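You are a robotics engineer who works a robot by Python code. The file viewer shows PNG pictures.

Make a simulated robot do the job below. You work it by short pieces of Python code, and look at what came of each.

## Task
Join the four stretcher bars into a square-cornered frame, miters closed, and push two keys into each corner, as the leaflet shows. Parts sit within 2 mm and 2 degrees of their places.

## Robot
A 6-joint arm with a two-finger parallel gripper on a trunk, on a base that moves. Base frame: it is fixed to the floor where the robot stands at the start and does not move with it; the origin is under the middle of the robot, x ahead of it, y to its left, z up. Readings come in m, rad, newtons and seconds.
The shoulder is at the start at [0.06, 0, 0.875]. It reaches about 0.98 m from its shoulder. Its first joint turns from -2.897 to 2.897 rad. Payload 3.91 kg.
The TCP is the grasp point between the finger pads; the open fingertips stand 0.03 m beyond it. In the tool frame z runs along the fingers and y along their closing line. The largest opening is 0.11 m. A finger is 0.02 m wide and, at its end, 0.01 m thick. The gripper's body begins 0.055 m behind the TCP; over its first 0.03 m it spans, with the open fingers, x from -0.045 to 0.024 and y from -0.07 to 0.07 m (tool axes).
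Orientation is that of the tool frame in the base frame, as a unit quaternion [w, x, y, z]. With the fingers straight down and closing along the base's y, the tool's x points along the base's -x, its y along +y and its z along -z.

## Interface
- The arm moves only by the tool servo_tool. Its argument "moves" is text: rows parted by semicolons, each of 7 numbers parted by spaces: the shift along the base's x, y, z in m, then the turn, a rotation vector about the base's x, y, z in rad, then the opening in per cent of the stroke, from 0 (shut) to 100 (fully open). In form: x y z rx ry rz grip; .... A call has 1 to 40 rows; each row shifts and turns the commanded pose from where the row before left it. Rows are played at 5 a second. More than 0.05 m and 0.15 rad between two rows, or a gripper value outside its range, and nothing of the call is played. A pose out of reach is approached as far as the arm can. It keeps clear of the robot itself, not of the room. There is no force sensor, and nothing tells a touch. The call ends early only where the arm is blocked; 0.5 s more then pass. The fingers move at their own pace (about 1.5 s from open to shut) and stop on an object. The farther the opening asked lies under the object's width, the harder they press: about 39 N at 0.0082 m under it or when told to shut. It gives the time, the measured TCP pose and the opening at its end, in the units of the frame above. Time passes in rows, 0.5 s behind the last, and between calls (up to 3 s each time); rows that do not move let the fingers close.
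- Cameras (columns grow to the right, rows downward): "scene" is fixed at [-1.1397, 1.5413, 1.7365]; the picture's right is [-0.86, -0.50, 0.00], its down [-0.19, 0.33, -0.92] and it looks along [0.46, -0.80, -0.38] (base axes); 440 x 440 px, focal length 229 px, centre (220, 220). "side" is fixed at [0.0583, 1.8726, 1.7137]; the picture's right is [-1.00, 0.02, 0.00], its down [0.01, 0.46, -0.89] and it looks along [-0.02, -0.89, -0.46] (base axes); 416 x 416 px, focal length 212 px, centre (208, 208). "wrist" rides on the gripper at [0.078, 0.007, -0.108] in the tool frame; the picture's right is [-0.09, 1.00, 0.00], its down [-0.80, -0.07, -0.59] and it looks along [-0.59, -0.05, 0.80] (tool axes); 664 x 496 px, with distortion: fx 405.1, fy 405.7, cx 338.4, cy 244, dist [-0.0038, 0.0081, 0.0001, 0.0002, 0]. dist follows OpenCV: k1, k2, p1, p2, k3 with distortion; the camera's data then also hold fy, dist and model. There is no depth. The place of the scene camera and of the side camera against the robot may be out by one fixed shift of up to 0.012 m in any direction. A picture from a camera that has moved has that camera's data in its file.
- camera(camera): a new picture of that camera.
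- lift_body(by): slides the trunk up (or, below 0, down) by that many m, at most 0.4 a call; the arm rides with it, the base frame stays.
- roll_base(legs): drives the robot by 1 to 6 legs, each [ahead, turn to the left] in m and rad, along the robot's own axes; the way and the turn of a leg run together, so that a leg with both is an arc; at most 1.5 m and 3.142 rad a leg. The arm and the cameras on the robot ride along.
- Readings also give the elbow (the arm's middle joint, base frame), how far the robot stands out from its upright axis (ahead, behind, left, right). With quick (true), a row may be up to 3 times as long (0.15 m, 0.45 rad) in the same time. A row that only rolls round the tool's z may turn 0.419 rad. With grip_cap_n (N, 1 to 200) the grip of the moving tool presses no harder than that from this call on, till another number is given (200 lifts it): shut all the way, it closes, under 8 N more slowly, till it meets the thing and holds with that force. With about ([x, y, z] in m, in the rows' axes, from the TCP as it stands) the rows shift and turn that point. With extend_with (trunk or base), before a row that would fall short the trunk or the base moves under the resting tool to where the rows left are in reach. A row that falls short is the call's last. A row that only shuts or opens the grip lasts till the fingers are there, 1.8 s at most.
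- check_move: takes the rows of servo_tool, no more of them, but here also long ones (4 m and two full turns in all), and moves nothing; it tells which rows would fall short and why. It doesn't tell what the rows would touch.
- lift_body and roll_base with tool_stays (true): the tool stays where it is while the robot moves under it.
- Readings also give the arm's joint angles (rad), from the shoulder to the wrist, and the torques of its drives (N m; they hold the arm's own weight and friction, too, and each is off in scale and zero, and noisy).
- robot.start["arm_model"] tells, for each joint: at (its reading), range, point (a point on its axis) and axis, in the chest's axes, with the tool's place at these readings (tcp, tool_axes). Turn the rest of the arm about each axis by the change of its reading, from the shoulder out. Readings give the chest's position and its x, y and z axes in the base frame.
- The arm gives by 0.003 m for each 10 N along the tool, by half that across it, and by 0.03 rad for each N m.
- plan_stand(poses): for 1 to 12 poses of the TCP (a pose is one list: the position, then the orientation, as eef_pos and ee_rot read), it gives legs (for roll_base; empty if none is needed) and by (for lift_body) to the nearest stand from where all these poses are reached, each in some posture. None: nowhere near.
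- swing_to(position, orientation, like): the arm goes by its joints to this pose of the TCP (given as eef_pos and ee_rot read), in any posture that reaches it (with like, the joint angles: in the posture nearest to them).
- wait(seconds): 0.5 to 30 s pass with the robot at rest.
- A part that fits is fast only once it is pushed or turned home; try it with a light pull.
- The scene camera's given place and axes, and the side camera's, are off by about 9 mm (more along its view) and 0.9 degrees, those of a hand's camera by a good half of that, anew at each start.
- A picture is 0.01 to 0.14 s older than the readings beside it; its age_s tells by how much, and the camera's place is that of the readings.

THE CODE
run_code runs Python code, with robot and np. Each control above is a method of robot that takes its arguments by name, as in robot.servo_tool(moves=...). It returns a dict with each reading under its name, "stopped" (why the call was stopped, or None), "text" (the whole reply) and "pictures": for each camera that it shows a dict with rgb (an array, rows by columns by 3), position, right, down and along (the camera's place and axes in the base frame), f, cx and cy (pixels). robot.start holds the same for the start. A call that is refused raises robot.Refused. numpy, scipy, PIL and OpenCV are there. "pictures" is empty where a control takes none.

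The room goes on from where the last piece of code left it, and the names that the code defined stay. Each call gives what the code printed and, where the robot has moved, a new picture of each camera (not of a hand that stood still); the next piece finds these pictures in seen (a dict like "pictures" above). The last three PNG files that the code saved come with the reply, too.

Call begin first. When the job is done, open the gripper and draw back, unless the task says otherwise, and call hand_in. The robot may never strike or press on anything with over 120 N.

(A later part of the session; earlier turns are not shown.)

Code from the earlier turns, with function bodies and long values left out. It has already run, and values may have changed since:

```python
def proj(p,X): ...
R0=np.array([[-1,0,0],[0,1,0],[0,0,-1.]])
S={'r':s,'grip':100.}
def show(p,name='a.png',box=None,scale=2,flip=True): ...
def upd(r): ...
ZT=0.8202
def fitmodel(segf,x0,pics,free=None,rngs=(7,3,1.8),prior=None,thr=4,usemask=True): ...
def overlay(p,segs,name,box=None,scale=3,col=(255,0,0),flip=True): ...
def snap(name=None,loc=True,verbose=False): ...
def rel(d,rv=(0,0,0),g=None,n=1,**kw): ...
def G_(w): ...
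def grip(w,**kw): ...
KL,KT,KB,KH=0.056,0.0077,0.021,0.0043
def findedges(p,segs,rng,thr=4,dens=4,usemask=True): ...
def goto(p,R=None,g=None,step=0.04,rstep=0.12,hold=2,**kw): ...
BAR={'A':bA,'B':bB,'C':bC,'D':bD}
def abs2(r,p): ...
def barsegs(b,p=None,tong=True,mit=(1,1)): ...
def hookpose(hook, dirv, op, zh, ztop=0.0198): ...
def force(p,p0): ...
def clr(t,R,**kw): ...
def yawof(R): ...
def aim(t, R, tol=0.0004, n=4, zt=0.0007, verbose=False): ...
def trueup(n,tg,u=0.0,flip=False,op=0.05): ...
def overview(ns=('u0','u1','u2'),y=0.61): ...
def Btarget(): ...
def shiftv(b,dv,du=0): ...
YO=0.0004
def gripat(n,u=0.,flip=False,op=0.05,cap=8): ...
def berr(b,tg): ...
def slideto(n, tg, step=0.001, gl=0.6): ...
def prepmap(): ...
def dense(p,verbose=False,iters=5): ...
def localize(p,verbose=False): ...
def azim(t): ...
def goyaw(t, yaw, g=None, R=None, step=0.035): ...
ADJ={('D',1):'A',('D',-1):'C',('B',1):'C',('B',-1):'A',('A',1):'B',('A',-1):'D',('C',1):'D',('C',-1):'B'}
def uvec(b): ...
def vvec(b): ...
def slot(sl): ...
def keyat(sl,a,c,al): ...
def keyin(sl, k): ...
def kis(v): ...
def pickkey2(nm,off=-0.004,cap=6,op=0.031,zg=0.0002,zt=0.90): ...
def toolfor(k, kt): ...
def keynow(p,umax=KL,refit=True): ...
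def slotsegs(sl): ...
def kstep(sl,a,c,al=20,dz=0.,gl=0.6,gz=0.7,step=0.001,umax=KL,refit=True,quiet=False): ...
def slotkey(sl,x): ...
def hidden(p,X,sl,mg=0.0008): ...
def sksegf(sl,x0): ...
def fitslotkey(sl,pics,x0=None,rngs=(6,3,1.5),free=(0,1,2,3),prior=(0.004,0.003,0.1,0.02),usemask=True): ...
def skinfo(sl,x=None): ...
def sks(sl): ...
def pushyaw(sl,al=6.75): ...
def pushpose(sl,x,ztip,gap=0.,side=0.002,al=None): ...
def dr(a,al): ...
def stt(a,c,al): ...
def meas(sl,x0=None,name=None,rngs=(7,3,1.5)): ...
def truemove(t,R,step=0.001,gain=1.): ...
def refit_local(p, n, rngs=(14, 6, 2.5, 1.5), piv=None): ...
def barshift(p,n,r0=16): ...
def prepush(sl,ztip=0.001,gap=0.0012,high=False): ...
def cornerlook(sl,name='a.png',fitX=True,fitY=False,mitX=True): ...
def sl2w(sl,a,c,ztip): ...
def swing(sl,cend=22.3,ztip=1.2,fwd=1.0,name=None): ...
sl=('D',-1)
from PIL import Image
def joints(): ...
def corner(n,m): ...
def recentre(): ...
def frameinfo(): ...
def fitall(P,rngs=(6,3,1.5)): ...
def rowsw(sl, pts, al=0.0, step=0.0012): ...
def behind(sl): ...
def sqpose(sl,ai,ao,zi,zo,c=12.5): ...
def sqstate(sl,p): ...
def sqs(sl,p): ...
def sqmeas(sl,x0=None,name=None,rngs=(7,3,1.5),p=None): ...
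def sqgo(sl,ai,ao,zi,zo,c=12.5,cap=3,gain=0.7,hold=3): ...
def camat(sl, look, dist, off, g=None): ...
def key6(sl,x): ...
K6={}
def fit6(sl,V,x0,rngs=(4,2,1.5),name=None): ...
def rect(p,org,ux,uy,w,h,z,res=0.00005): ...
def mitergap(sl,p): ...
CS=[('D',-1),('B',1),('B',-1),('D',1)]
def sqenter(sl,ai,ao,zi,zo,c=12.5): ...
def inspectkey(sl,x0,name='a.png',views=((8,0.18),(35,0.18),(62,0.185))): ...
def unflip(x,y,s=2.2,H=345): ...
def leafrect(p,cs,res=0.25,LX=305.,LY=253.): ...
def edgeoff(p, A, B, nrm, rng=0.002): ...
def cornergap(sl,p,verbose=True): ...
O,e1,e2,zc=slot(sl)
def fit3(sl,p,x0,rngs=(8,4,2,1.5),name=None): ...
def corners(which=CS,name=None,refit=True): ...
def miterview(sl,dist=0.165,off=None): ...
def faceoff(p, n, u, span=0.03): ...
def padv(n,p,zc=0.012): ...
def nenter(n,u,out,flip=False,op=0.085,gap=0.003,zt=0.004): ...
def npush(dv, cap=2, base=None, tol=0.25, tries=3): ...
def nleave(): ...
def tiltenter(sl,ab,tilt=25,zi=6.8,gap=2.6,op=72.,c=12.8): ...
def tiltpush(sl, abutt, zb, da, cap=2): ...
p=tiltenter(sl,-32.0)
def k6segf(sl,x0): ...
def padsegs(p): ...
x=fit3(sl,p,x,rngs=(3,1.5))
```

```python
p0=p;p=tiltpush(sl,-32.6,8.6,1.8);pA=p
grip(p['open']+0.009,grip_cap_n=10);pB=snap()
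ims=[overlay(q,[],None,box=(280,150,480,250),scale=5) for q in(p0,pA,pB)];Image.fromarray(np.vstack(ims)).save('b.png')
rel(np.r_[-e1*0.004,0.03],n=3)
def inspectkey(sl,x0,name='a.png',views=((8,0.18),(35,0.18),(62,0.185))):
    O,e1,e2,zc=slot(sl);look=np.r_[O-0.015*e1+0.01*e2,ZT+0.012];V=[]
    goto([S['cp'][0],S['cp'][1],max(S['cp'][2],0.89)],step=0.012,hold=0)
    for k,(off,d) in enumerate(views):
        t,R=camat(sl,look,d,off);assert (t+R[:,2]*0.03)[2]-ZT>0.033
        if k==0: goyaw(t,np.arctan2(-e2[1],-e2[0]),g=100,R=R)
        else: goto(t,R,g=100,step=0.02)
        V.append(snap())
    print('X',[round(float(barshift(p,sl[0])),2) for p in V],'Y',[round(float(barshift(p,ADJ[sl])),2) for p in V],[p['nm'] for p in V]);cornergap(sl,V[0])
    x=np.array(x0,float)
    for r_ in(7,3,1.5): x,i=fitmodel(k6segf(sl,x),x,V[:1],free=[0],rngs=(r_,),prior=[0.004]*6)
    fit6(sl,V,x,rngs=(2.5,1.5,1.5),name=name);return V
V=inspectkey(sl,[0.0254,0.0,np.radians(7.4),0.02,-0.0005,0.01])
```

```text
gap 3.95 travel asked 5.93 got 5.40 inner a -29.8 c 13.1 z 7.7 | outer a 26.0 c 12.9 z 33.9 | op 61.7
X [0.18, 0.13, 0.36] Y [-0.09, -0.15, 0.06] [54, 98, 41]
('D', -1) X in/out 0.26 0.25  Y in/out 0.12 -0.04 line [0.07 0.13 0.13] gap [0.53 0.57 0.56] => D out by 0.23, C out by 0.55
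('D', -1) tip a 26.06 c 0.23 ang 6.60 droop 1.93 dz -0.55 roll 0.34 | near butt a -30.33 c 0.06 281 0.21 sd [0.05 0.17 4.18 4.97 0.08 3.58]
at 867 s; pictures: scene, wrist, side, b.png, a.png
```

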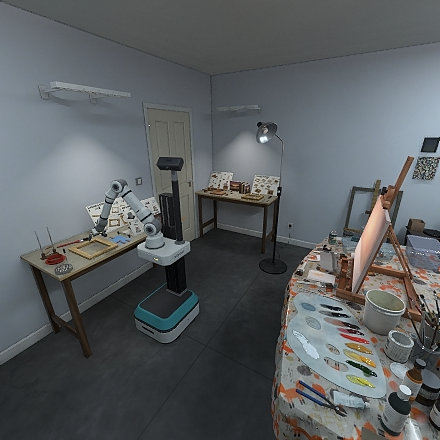

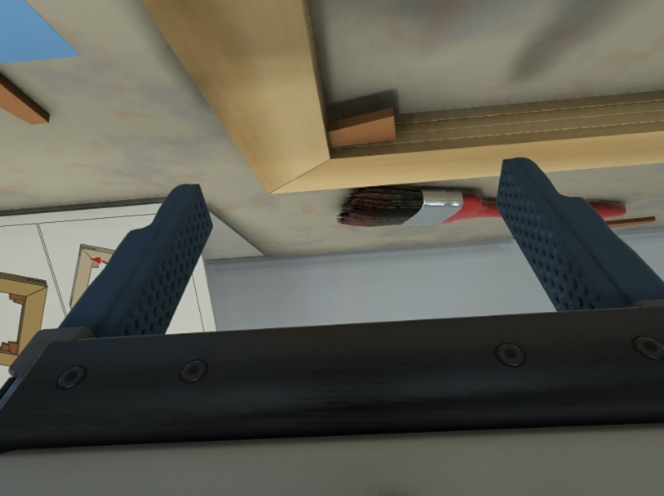

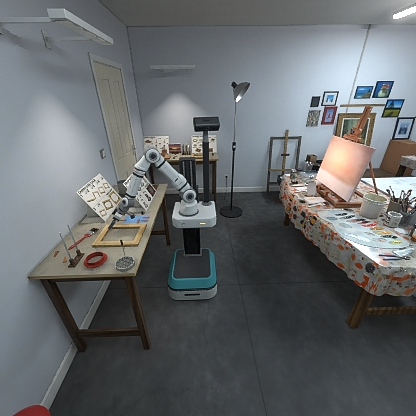

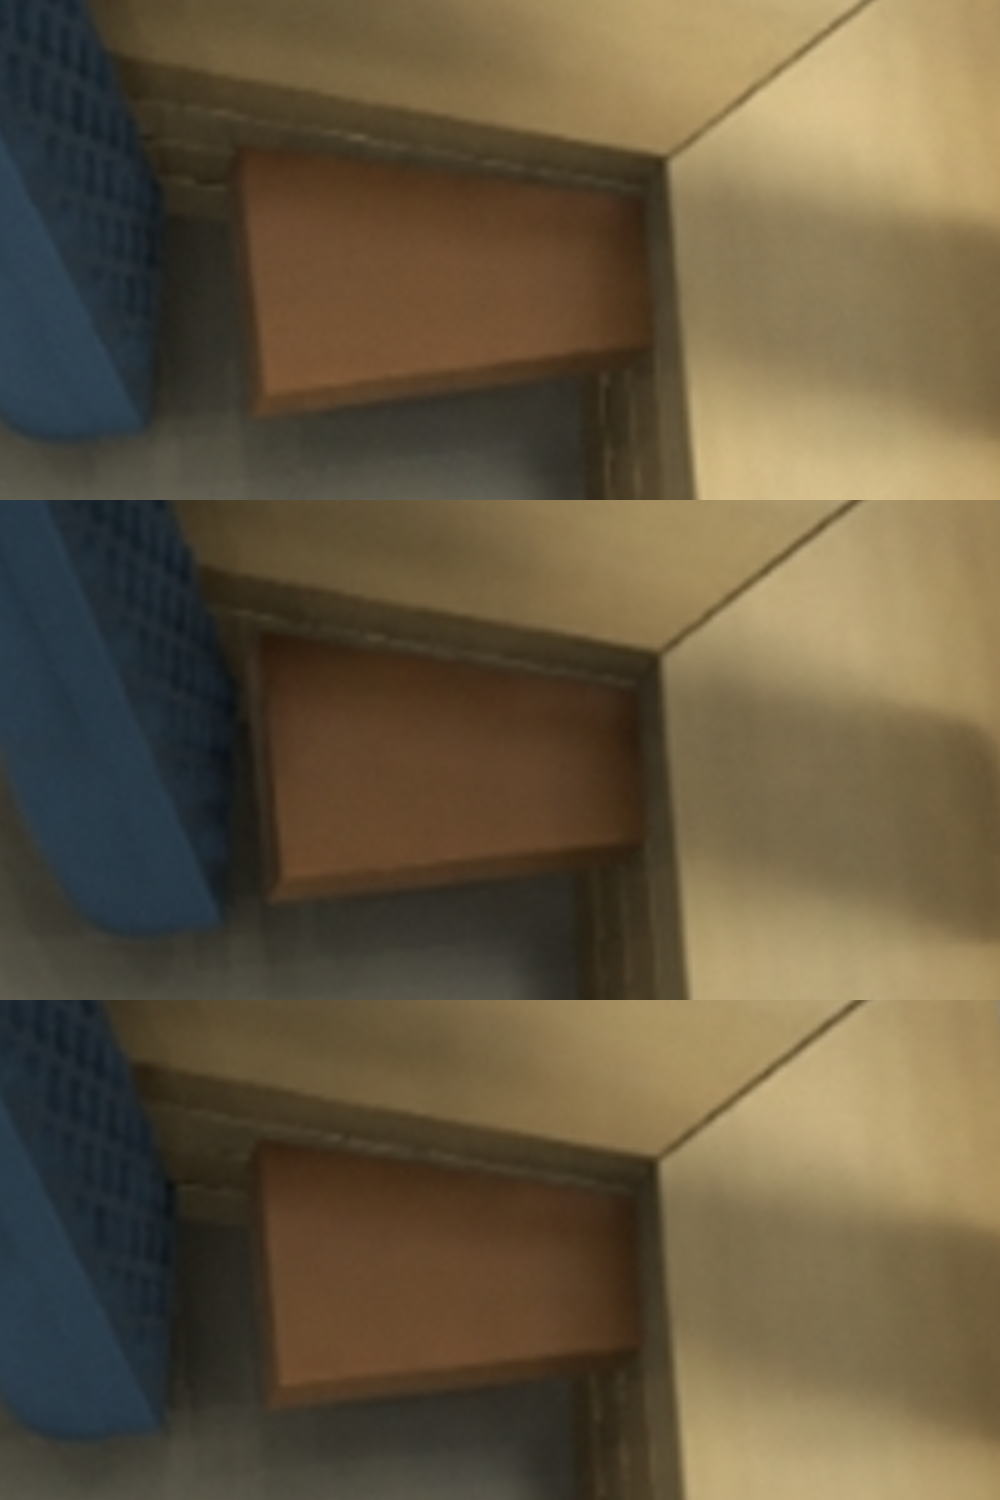

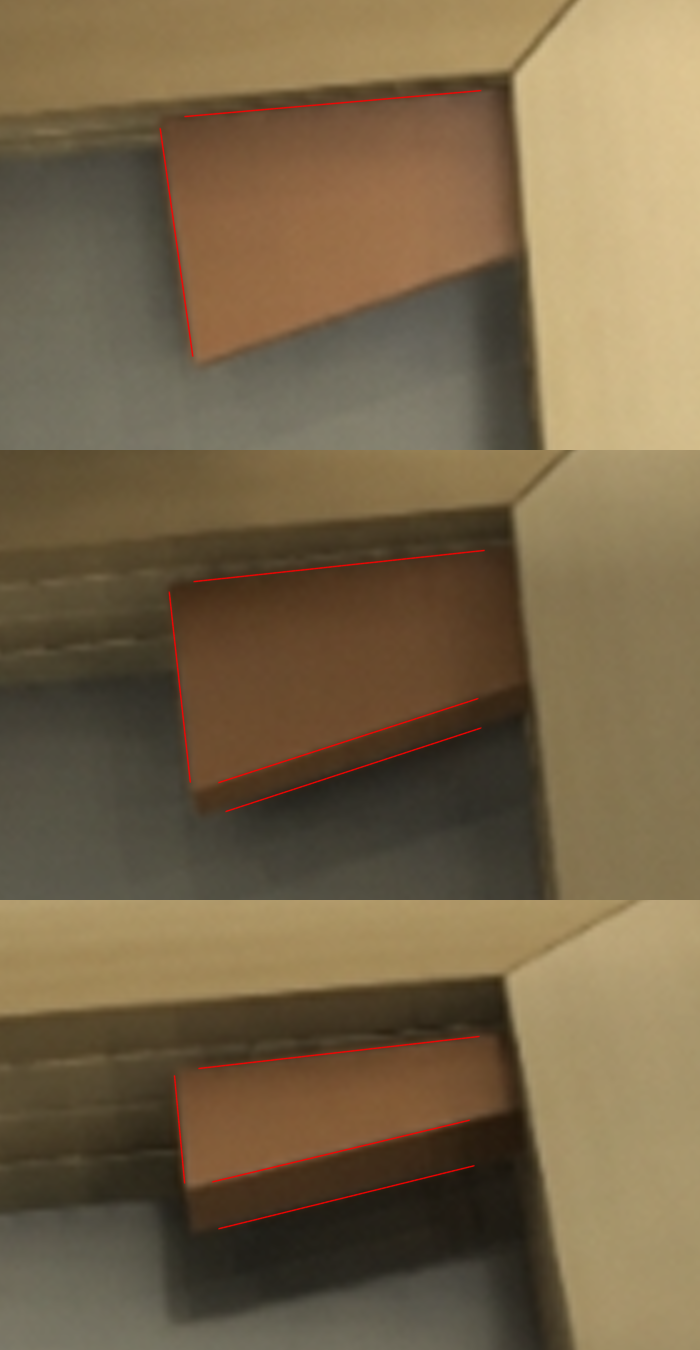

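```python
cs=('D',1);O,e1,e2,zc=slot(cs)
hook=O+0.0405*e1-0.019*e2;t,Rs=hookpose(hook,-e1,0.09,0.009)
R=[r for r in Rs if r[0,0]<0][0];print(t,np.degrees(yawof(R)),R[:,2])
goto([0.66,0.56,0.92],R0);goyaw(t+[0,0,0.025],0.0,g=G_(0.09),R=R);p=snap();bb=S['cp']-p['t']
goto(t+bb+[0,0,0.004],step=0.008);p=aim(t+[0,0,0.003],R,n=3,tol=0.0007);print((p['t']-t)*1000,p['nm']);pf=p
show(p,'a.png',box=(100,40,600,345),scale=2.8)
```

```text
[0.5234 0.523  0.8644] -0.42607678850619113 [ 0.0009  0.12   -0.9928]
[ 0.2536 -0.3064  3.373 ] 8
at 873 s; pictures: scene, wrist, side, a.png
```

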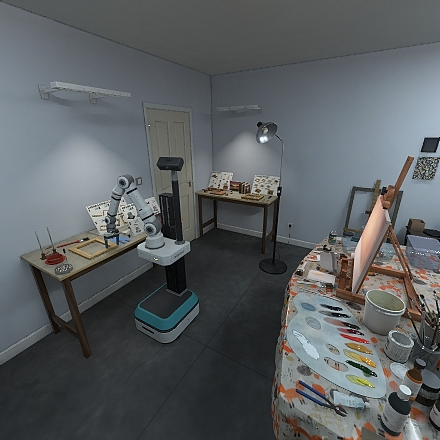

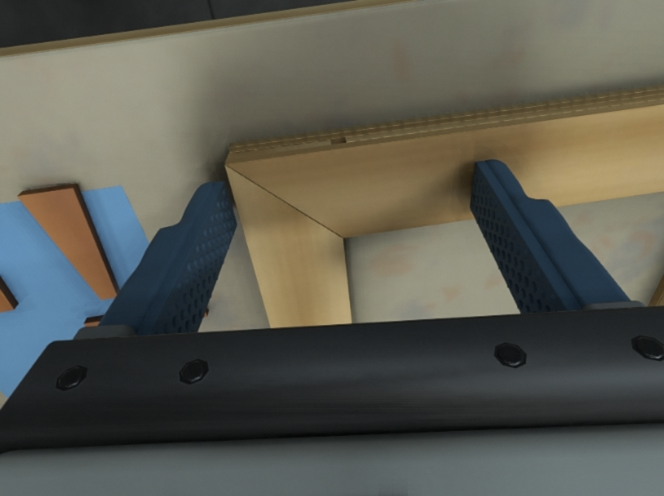

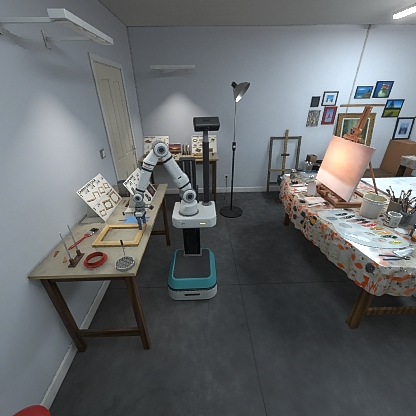

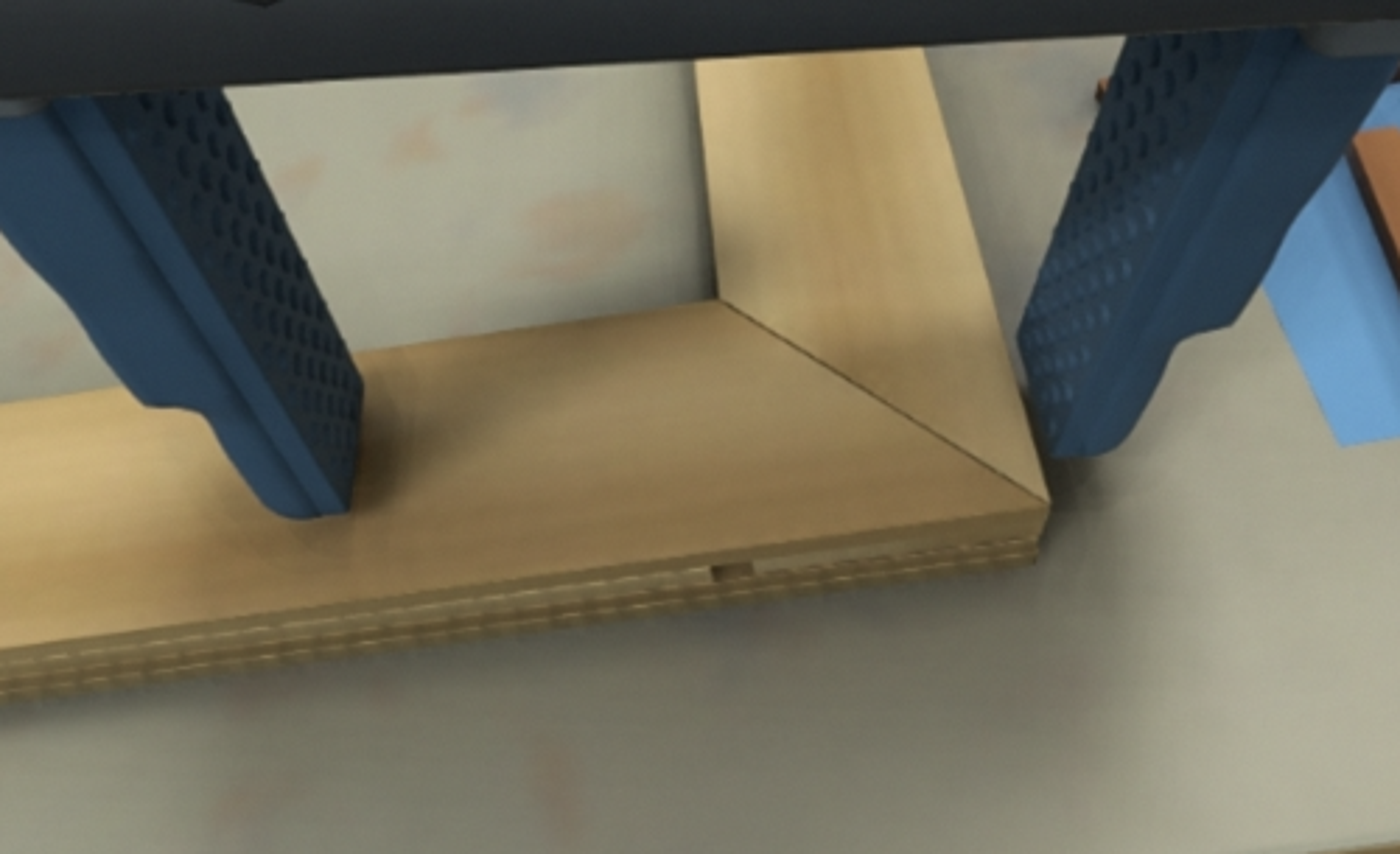

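```python
for dz in(0.006,0.006,0.005):
    rel((0,0,-dz),n=3);p=snap();s_=sqstate(cs,p);print(force(p,pf),sqs(cs,p),round(float(barshift(p,'D')),2),round(float(barshift(p,'A')),2))
show(p,'a.png',box=(100,40,600,345),scale=2.8)
```

```text
[1.4 1.9 2.9] inner a -48.5 c -19.4 z 19.7 | outer a 40.7 c -19.5 z 8.4 | op 90.0 0.01 -0.09
[ 2.1 -2.4 14.3] inner a -48.6 c -19.4 z 19.3 | outer a 40.0 c -19.4 z 6.5 | op 89.5 -0.03 -0.13
[-0.2 -1.3 21.7] inner a -48.8 c -19.4 z 19.2 | outer a 40.0 c -19.0 z 4.8 | op 90.0 0.03 -0.12
at 875 s; pictures: scene, wrist, side, a.png
```

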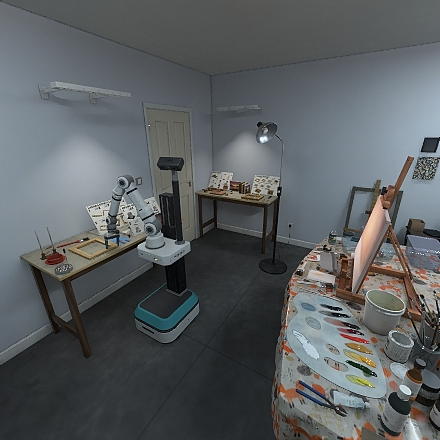

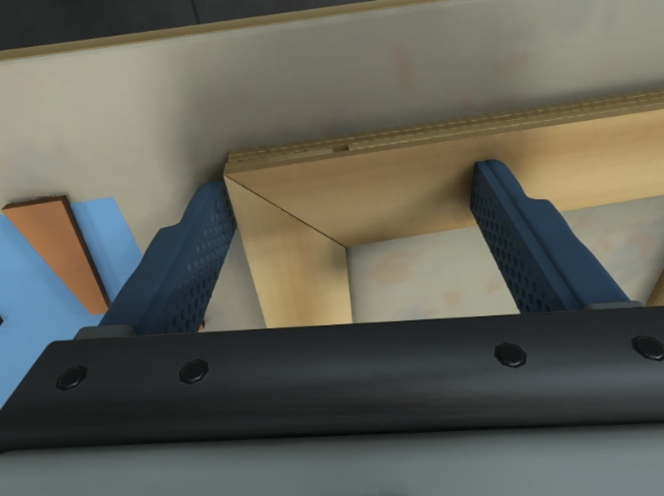

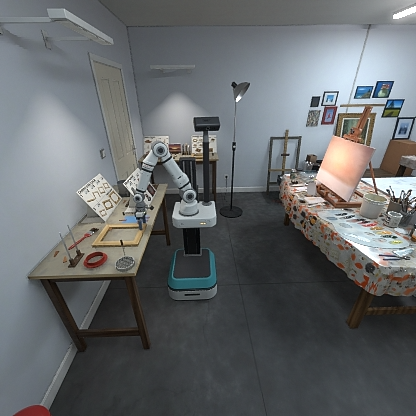

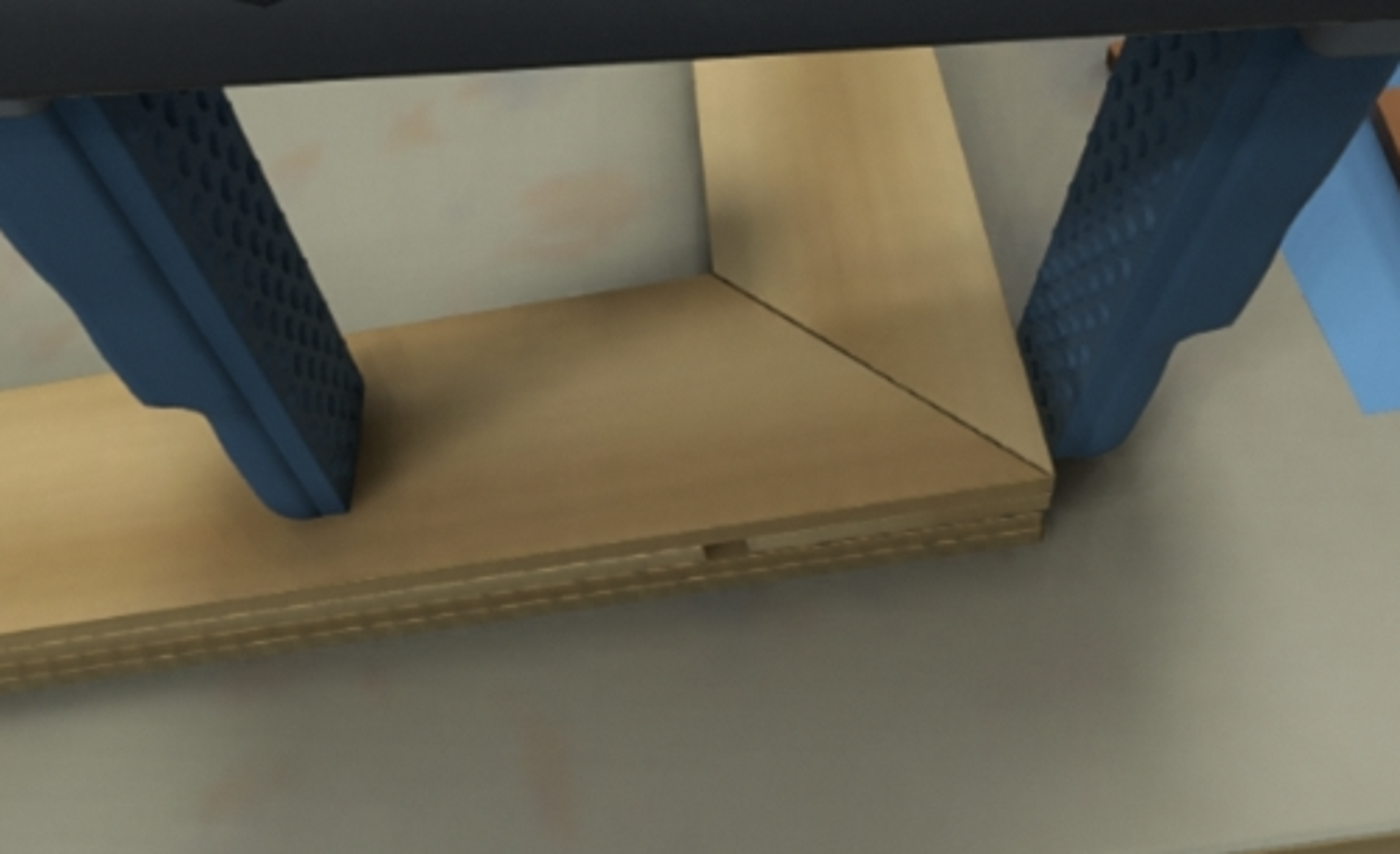

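```python
piv=np.r_[O-0.0488*e1-0.019*e2,ZT+0.0195];w=np.radians(2.0)*np.cross(np.r_[e1,0],[0,0,1.])
d=np.cross(w,p['t']-piv)+[0,0,-0.007];rel(d,w,n=5);rel((0,0,0),n=1);p=snap();print(force(p,pf),sqs(cs,p));pa=p
grip(0.080,grip_cap_n=38);rel((0,0,0),n=6);p=snap();print(force(p,pf),sqs(cs,p),round(float(barshift(p,'D')),2),round(float(barshift(p,'A')),2));pb=p
ims=[overlay(q,[],None,box=(190,120,520,300),scale=4) for q in(pa,pb)];Image.fromarray(np.vstack(ims)).save('a.png')
```

```text
[-1.6 -5.6 31. ] inner a -49.2 c -19.2 z 19.2 | outer a 39.2 c -19.9 z 5.2 | op 89.5
[-1.2 -1.9 30.8] inner a -49.3 c -19.1 z 19.2 | outer a 36.5 c -20.0 z 5.4 | op 86.9 -0.55 -0.32
at 884 s; pictures: scene, wrist, side, a.png
```

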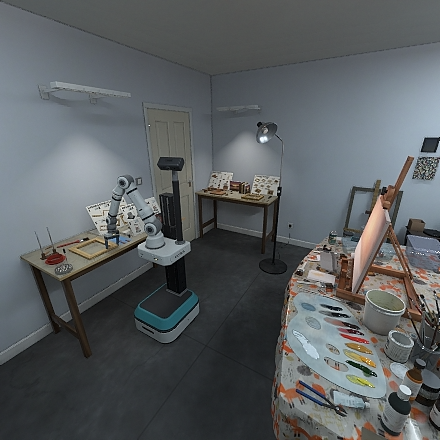

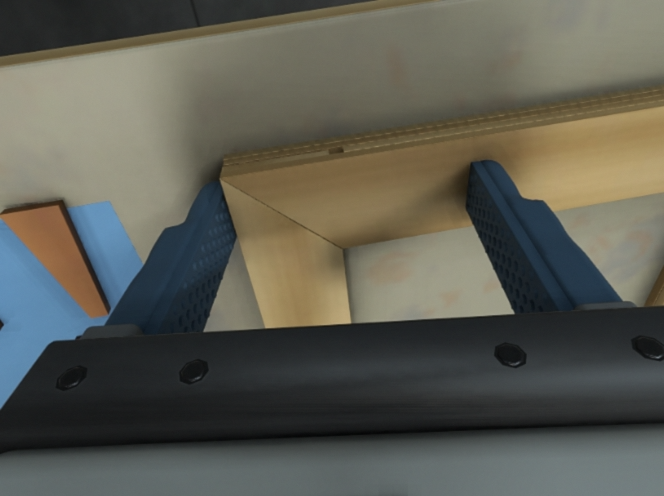

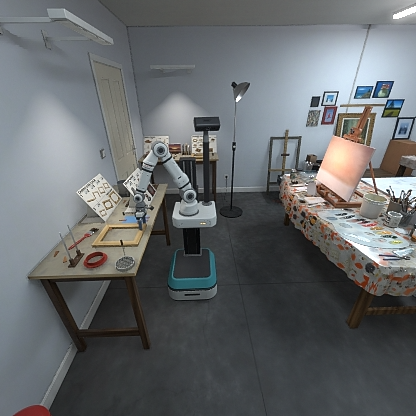

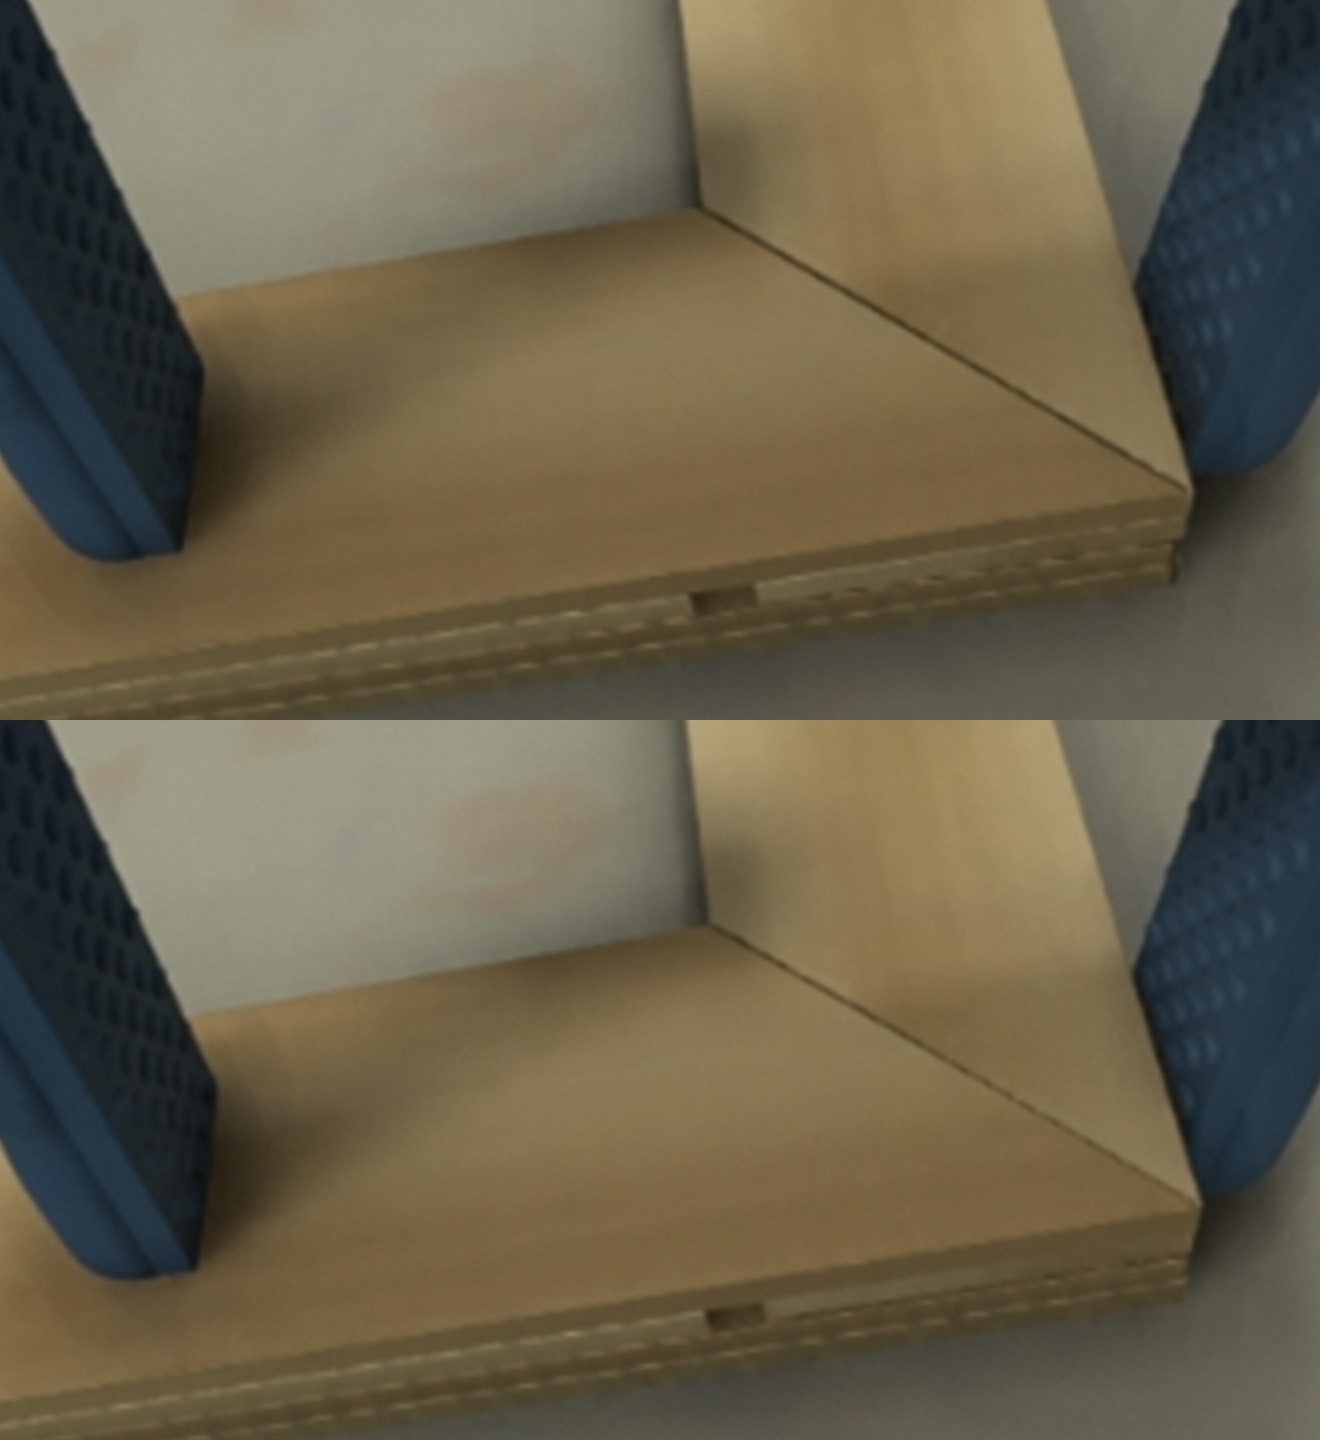

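```python
grip(0.0905,grip_cap_n=38);rel((0,0,0.016),n=5);rel((0,0,0.04),n=4)
g=corners([cs],None)
p=nenter('D',0.06,True,flip=True,op=0.056);print(padv('D',p),faceoff(p,'D',0.06))
p=npush(0.8,tries=1);nleave()
g=corners([cs],'b.png')
```

```text
('D', 1) X in/out 0.02 -0.22  Y in/out -0.06 -0.19 line [-0.1  -0.09 -0.08] gap [0.46 0.42 0.31] => D out by 0.40, A out by 0.15
[-2.8499 52.9497] [-0.1814 -0.0183]
  D u 60: want 0.80 moved [1.23 1.25] pad gap 0.41 op 48.9 (asked 49.3) nm 5
('D', 1) X in/out 0.05 -0.03  Y in/out -0.05 -0.15 line [-0.53 -0.51 -0.5 ] gap [1.31 1.23 1.31] => D out by 1.64, A out by 0.18
at 902 s; pictures: scene, wrist, side, b.png
```

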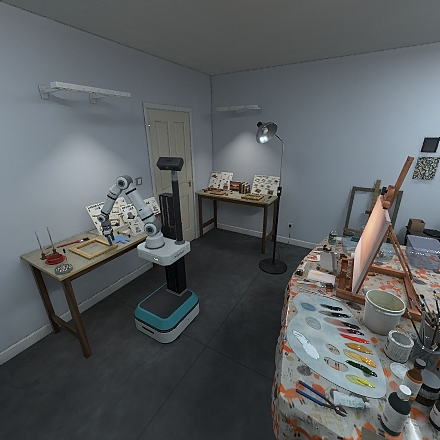

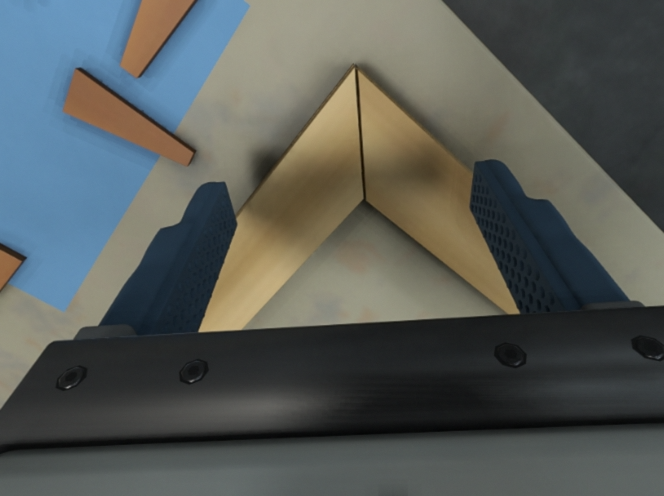

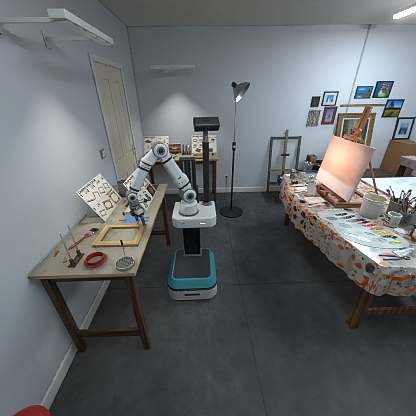

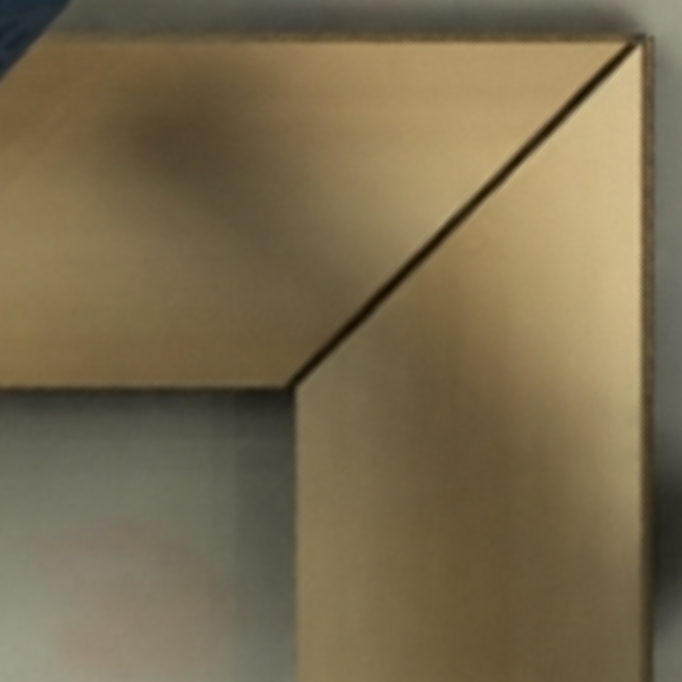

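```python
goto([0.70,0.56,0.885],R0,g=G_(0.08));p=snap();T0=[p['t']]
for i in range(6):
    w=0.072 if i%2==0 else 0.080
    t0=S['r']['time'] if 'time' in S['r'] else None
    grip(w,grip_cap_n=1 if i%2==0 else 10);p=snap();T0.append(p['t']);o1=p['open']
    upd(robot.wait(seconds=0.5));p=snap();T0.append(p['t']);print(w,round(o1,4),round(p['open'],4),((T0[-2]-T0[-3])*1000).round(2),((T0[-1]-T0[-2])*1000).round(2))
for i in range(4):
    rel((0,0,0),n=1);p=snap();T0.append(p['t']);print('zero row',((T0[-1]-T0[-2])*1000).round(2),p['open'])
print(S['r']['text'][:400])
```

```text
0.072 0.0706 0.0706 [ 0.05 -0.02  0.64] [ 0.06  0.05 -0.03]
0.08 0.0805 0.0805 [ 0.05  0.06 -0.3 ] [-0.02 -0.04  0.01]
0.072 0.0718 0.0718 [ 0.07  0.1  -0.44] [0.07 0.02 0.7 ]
0.08 0.0796 0.0796 [ 0.03  0.04 -0.13] [-0.03 -0.05 -0.03]
0.072 0.0708 0.0708 [ 0.04  0.06 -0.26] [ 0.    0.03 -0.22]
0.08 0.0798 0.0798 [-0.02  0.02  0.84] [ 0.05 -0.    0.02]
zero row [-0.    0.05 -0.05] 0.0798
zero row [-0.02 -0.02 -0.02] 0.0798
zero row [-0.01  0.02  0.  ] 0.0798
zero row [-0.01 -0.01 -0.02] 0.0798
clock: 913.5
eef_pos: [0.6994, 0.5597, 0.8891]
ee_rot: [0.001, 0.001, 1.0, 0.003]
opening: 0.0798
joint angles: [1.22, 0.618, 0.0, 1.749, 0.007, 0.771, 0.358]
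joint torques: [-0.32, -14.82, -0.32, -7.7, 0.01, -0.06, 0.05]
elbow: [0.4306, 0.4565, 1.3316]
joints allow a turn about the tool's z of: [2.618, -3.316]
trunk travel left (down, up): [-0.452, 0.158]
robot x, y, heading: [0.1879, 0.3075, 1.5
at 914 s; pictures: scene, wrist, side
```

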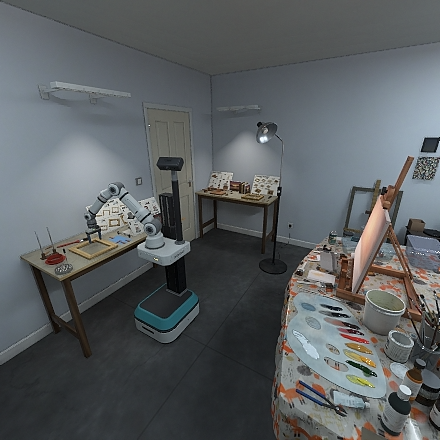

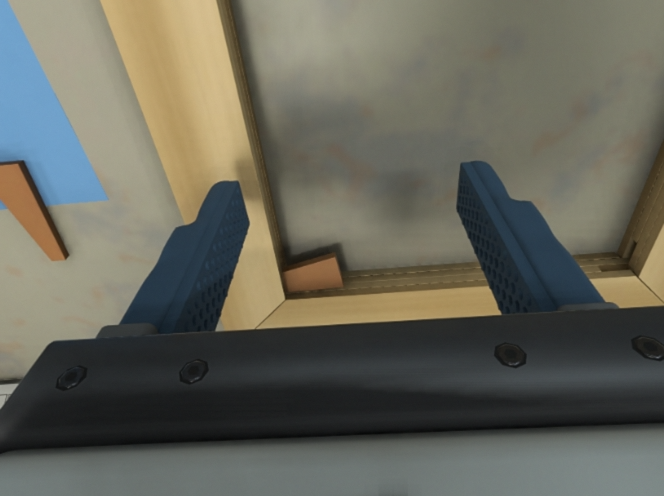

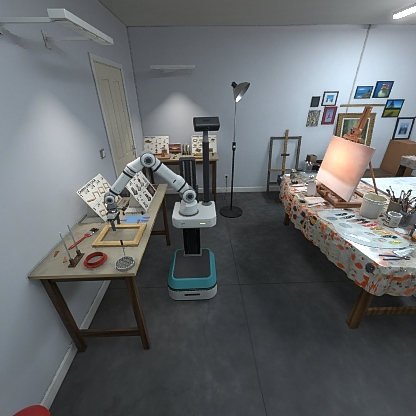

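```python
Q=[]
for i in range(8):
    w=0.072 if i%2==0 else 0.080
    grip(w,grip_cap_n=(1,10,2,10,3,10,8,10)[i]);Q.append(snap())
for q in Q: print(q['open'],(q['t']*1000).round(2),(q['tcp']*1000).round(2),[round(float(barshift(q,n)),2) for n in 'DC'])
```

```text
0.0738 [700.21 558.9  888.69] [699.6 559.9 889.1] [0.25, 0.33]
0.0796 [700.24 558.92 888.44] [699.6 559.9 888.8] [0.24, 0.31]
0.0724 [699.59 558.54 887.98] [700.4 559.  888. ] [0.29, 0.34]
0.0794 [699.6  558.61 887.75] [700.4 559.  887.8] [0.2, 0.35]
0.0725 [699.63 558.64 888.48] [700.4 559.  888.5] [0.25, 0.35]
0.0794 [699.69 558.68 888.21] [700.5 559.1 888.2] [0.26, 0.34]
0.0728 [699.68 558.7  887.81] [700.5 559.1 887.8] [0.29, 0.33]
0.0798 [699.76 558.75 888.67] [700.  559.4 888.8] [0.23, 0.32]
at 922 s; pictures: scene, wrist, side
```

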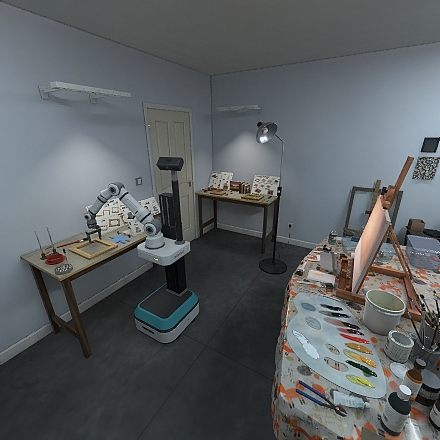

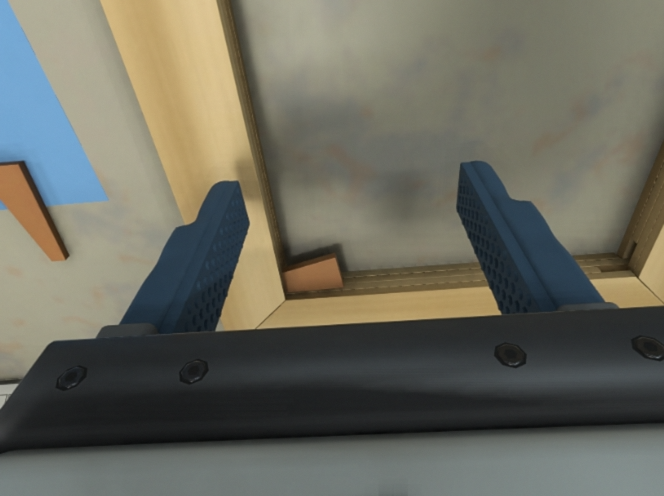

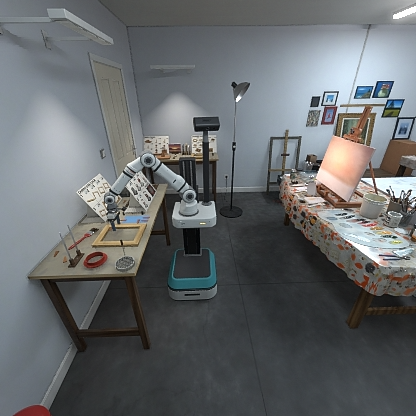

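```python
def visopen(p):
    R=p['Rt'];out=[]
    for s_ in(-1,1):
        y=YO+s_*(p['open']/2+0.0008)
        for rng in(4,2):
            c=p['t']+R[:,1]*y;P_=lambda x,z:c+R[:,0]*x+R[:,2]*z
            sg=[(P_(-0.007,0.029),P_(0.007,0.029))];E=findedges(p,sg,rng,usemask=False)
            if len(E)<3: y=np.nan;break
            A,B=sg[0];X=A+E[:,1:2]*(B-A);j=((proj(p,X+R[:,1]*0.001)-proj(p,X))*E[:,4:6]).sum(1)
            y+=np.median(((E[:,2:4]-proj(p,X))*E[:,4:6]).sum(1)/j)/1000
        out.append(y*1000)
    return np.array(out)
for q in Q: v=visopen(q);print(q['open'],v.round(2),round(v[1]-v[0],2),round(v.mean(),2))
```

```text
0.0738 [-37.1   37.81] 74.91 0.36
0.0796 [-40.08  40.79] 80.87 0.35
0.0724 [-36.61  37.32] 73.93 0.35
0.0794 [-40.08  40.79] 80.87 0.36
0.0725 [-36.61  37.32] 73.92 0.35
0.0794 [-40.08  40.79] 80.87 0.36
0.0728 [-36.6   37.32] 73.92 0.36
0.0798 [-40.08  40.78] 80.87 0.35
at 922 s; pictures: none, as the robot has not moved
```

```python
_snap=snap
def snap(name=None,loc=True,verbose=False):
    p=_snap(name,loc,verbose);p['oread']=p['open']
    if p['open']>0.045:
        v=visopen(p);o=(v[1]-v[0]-1.4)/1000
        if np.isfinite(o) and abs(o-p['open'])<0.0015 and abs(v.mean()-0.35)<0.25: p['open']=o
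    return p
def tiltpush(sl,abutt,zb,da,cap=2):
    p=snap();s_=sqstate(sl,p);th=np.arctan2(s_[5]-s_[2],s_[3]-s_[0])
    gap=(abutt-s_[0])*np.cos(th)+(zb-s_[2])*np.sin(th);zc_=s_[2]+gap*np.sin(th)
    if zc_>zb: gap=(abutt-s_[0])/np.cos(th)
    tr=gap+da/np.cos(th);w=p['open']-2*tr/1000-0.0005;print('  from',sqs(sl,p))
    grip(w,grip_cap_n=cap);p2=snap();got=(p['open']-p2['open'])*500
    print('  gap %.2f travel asked %.2f got %.2f'%(gap,tr,got),sqs(sl,p2));return p2
sl=('D',-1);O,e1,e2,zc=slot(sl);cornerlook(sl,None,fitX=False)
V=inspectkey(sl,K6[sl],None);x=K6[sl];ab=skinfo(sl)[0]
p0=tiltenter(sl,ab+0.5,tilt=35,zi=8.2)
pA=tiltpush(sl,ab+0.3,8.8,2.2)
grip(pA['open']+0.009,grip_cap_n=10);pB=snap()
ims=[overlay(q,[],None,box=(280,150,480,250),scale=5) for q in(p0,pA,pB)];Image.fromarray(np.vstack(ims)).save('b.png')
rel(np.r_[-e1*0.004,0.03],n=3)
x=K6[sl].copy();x[0]+=0.002;x[3]=0.015;V=inspectkey(sl,x)
```

```text
X [0.29, 0.24, 0.32] Y [0.2, 0.15, 0.23] [58, 94, 41]
('D', -1) X in/out 0.41 0.35  Y in/out 0.40 0.30 line [-0.    0.01 -0.01] gap [0.6  0.66 0.57] => D out by 0.43, C out by 0.43
('D', -1) tip a 26.05 c -0.36 ang 7.10 droop 1.94 dz -0.51 roll 0.77 | near butt a -30.35 c -0.03 278 0.18 sd [0.05 0.15 3.84 4.67 0.08 3.62]
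  from inner a -33.1 c 12.7 z 6.7 | outer a 26.8 c 12.9 z 48.7 | op 73.1
  gap 3.64 travel asked 6.33 got 6.15 inner a -28.2 c 12.6 z 9.3 | outer a 21.5 c 12.8 z 44.3 | op 60.8
X [0.51, 0.43, 0.44] Y [0.35, 0.36, 0.45] [56, 99, 36]
('D', -1) X in/out 0.63 0.57  Y in/out 0.57 0.49 line [0.05 0.08 0.06] gap [0.85 0.87 0.88] => D out by 0.52, C out by 0.70
('D', -1) tip a 27.55 c -0.76 ang 6.83 droop 0.71 dz -0.55 roll 0.21 | near butt a -28.84 c -0.71 238 0.22 sd [0.06 0.2  4.25 5.75 0.1  3.58]
at 945 s; pictures: scene, wrist, side, b.png, a.png
```

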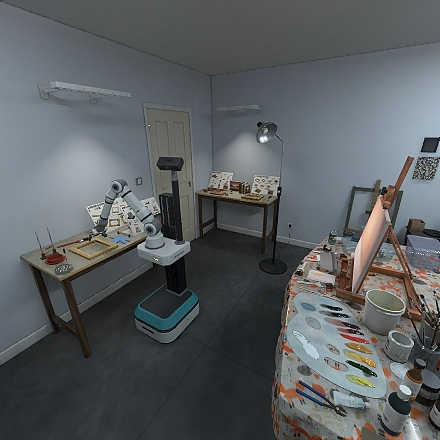

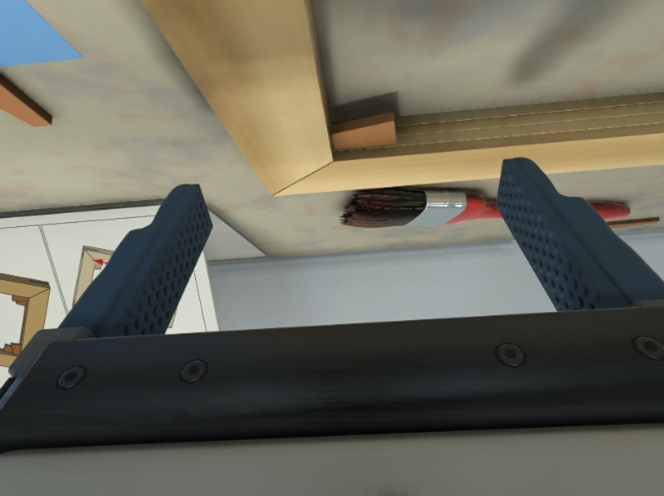

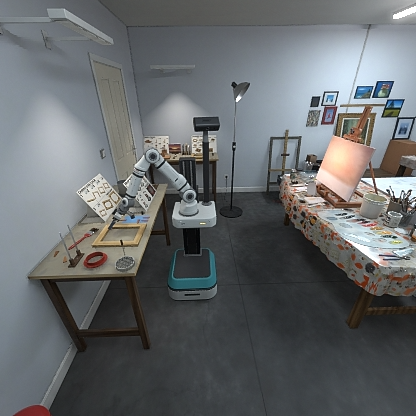

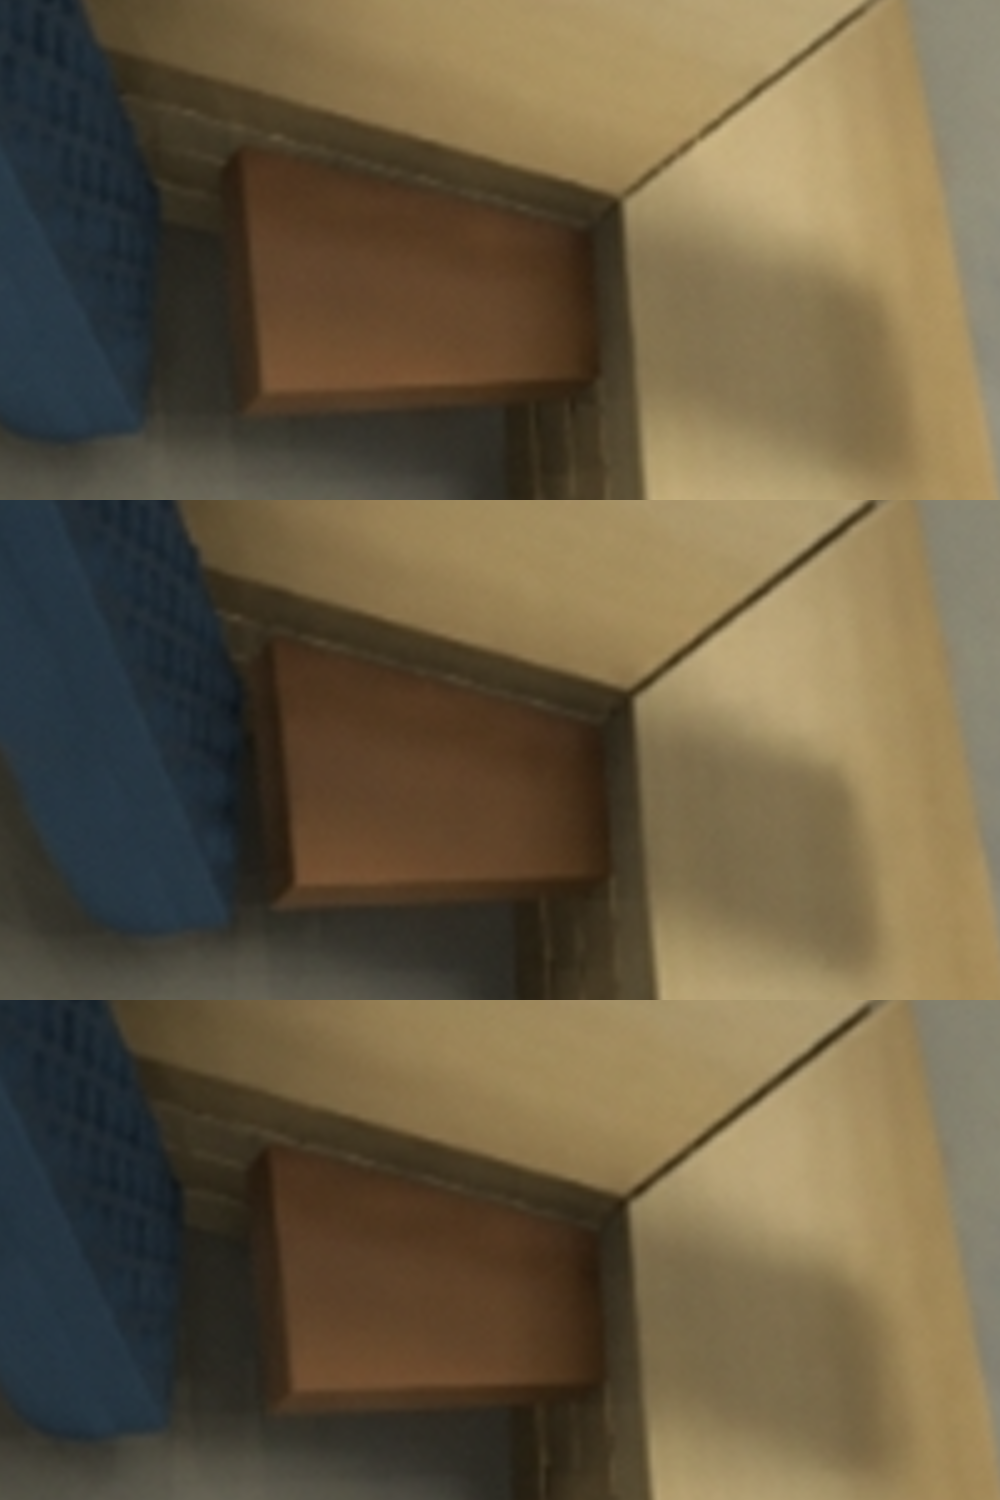

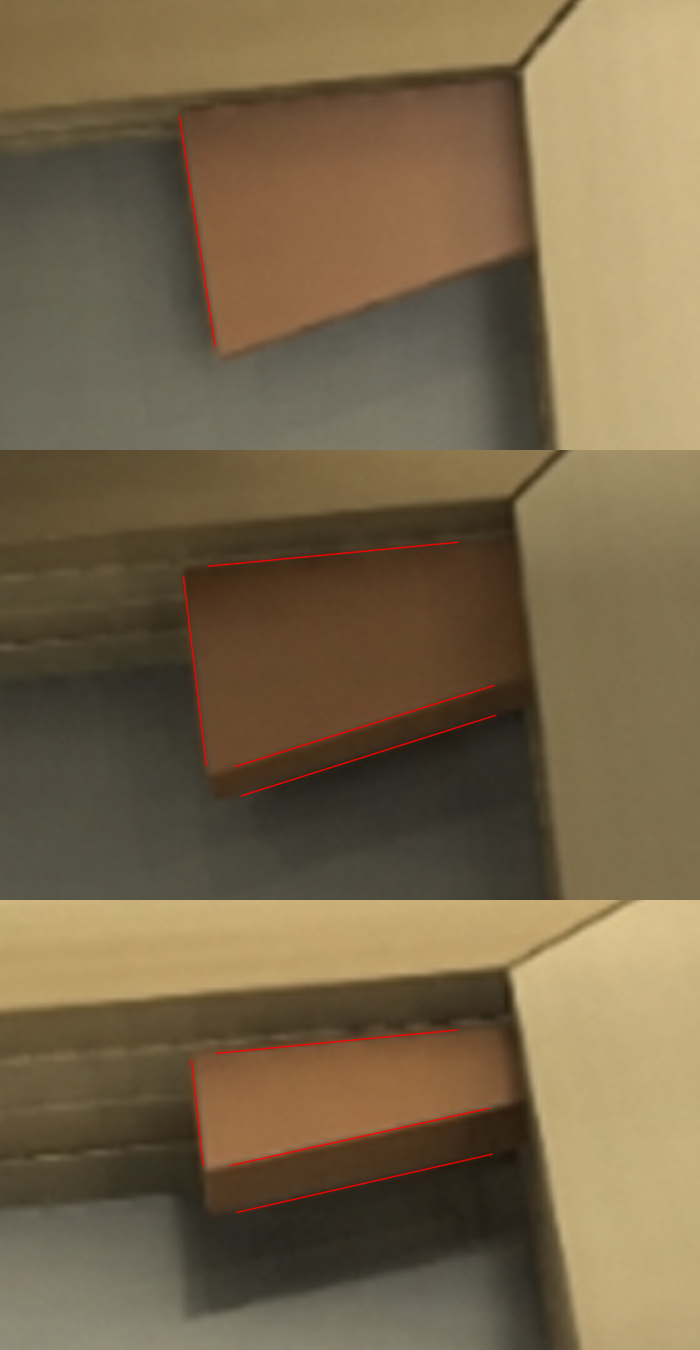

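```python
pa=snap();upd(robot.wait(seconds=30));pb=snap()
for q in(pa,pb):
    x=K6[sl].copy()
    for r_ in(2,1.5): x,i=fitmodel(k6segf(sl,x),x,[q],free=[0,3,4],rngs=(r_,),prior=[0.004]*3+[0.06,0.001,0.03])
    print((x[0]*1e3).round(2),np.degrees(x[3]).round(2),(x[4]*1e3).round(2),i['n'],i['med'],barshift(q,'C'))
```

```text
27.62 0.97 -0.46 110 0.19 0.51745723351326
27.57 0.79 -0.52 110 0.2 0.5240217901126218
at 975 s; pictures: scene, wrist, side
```

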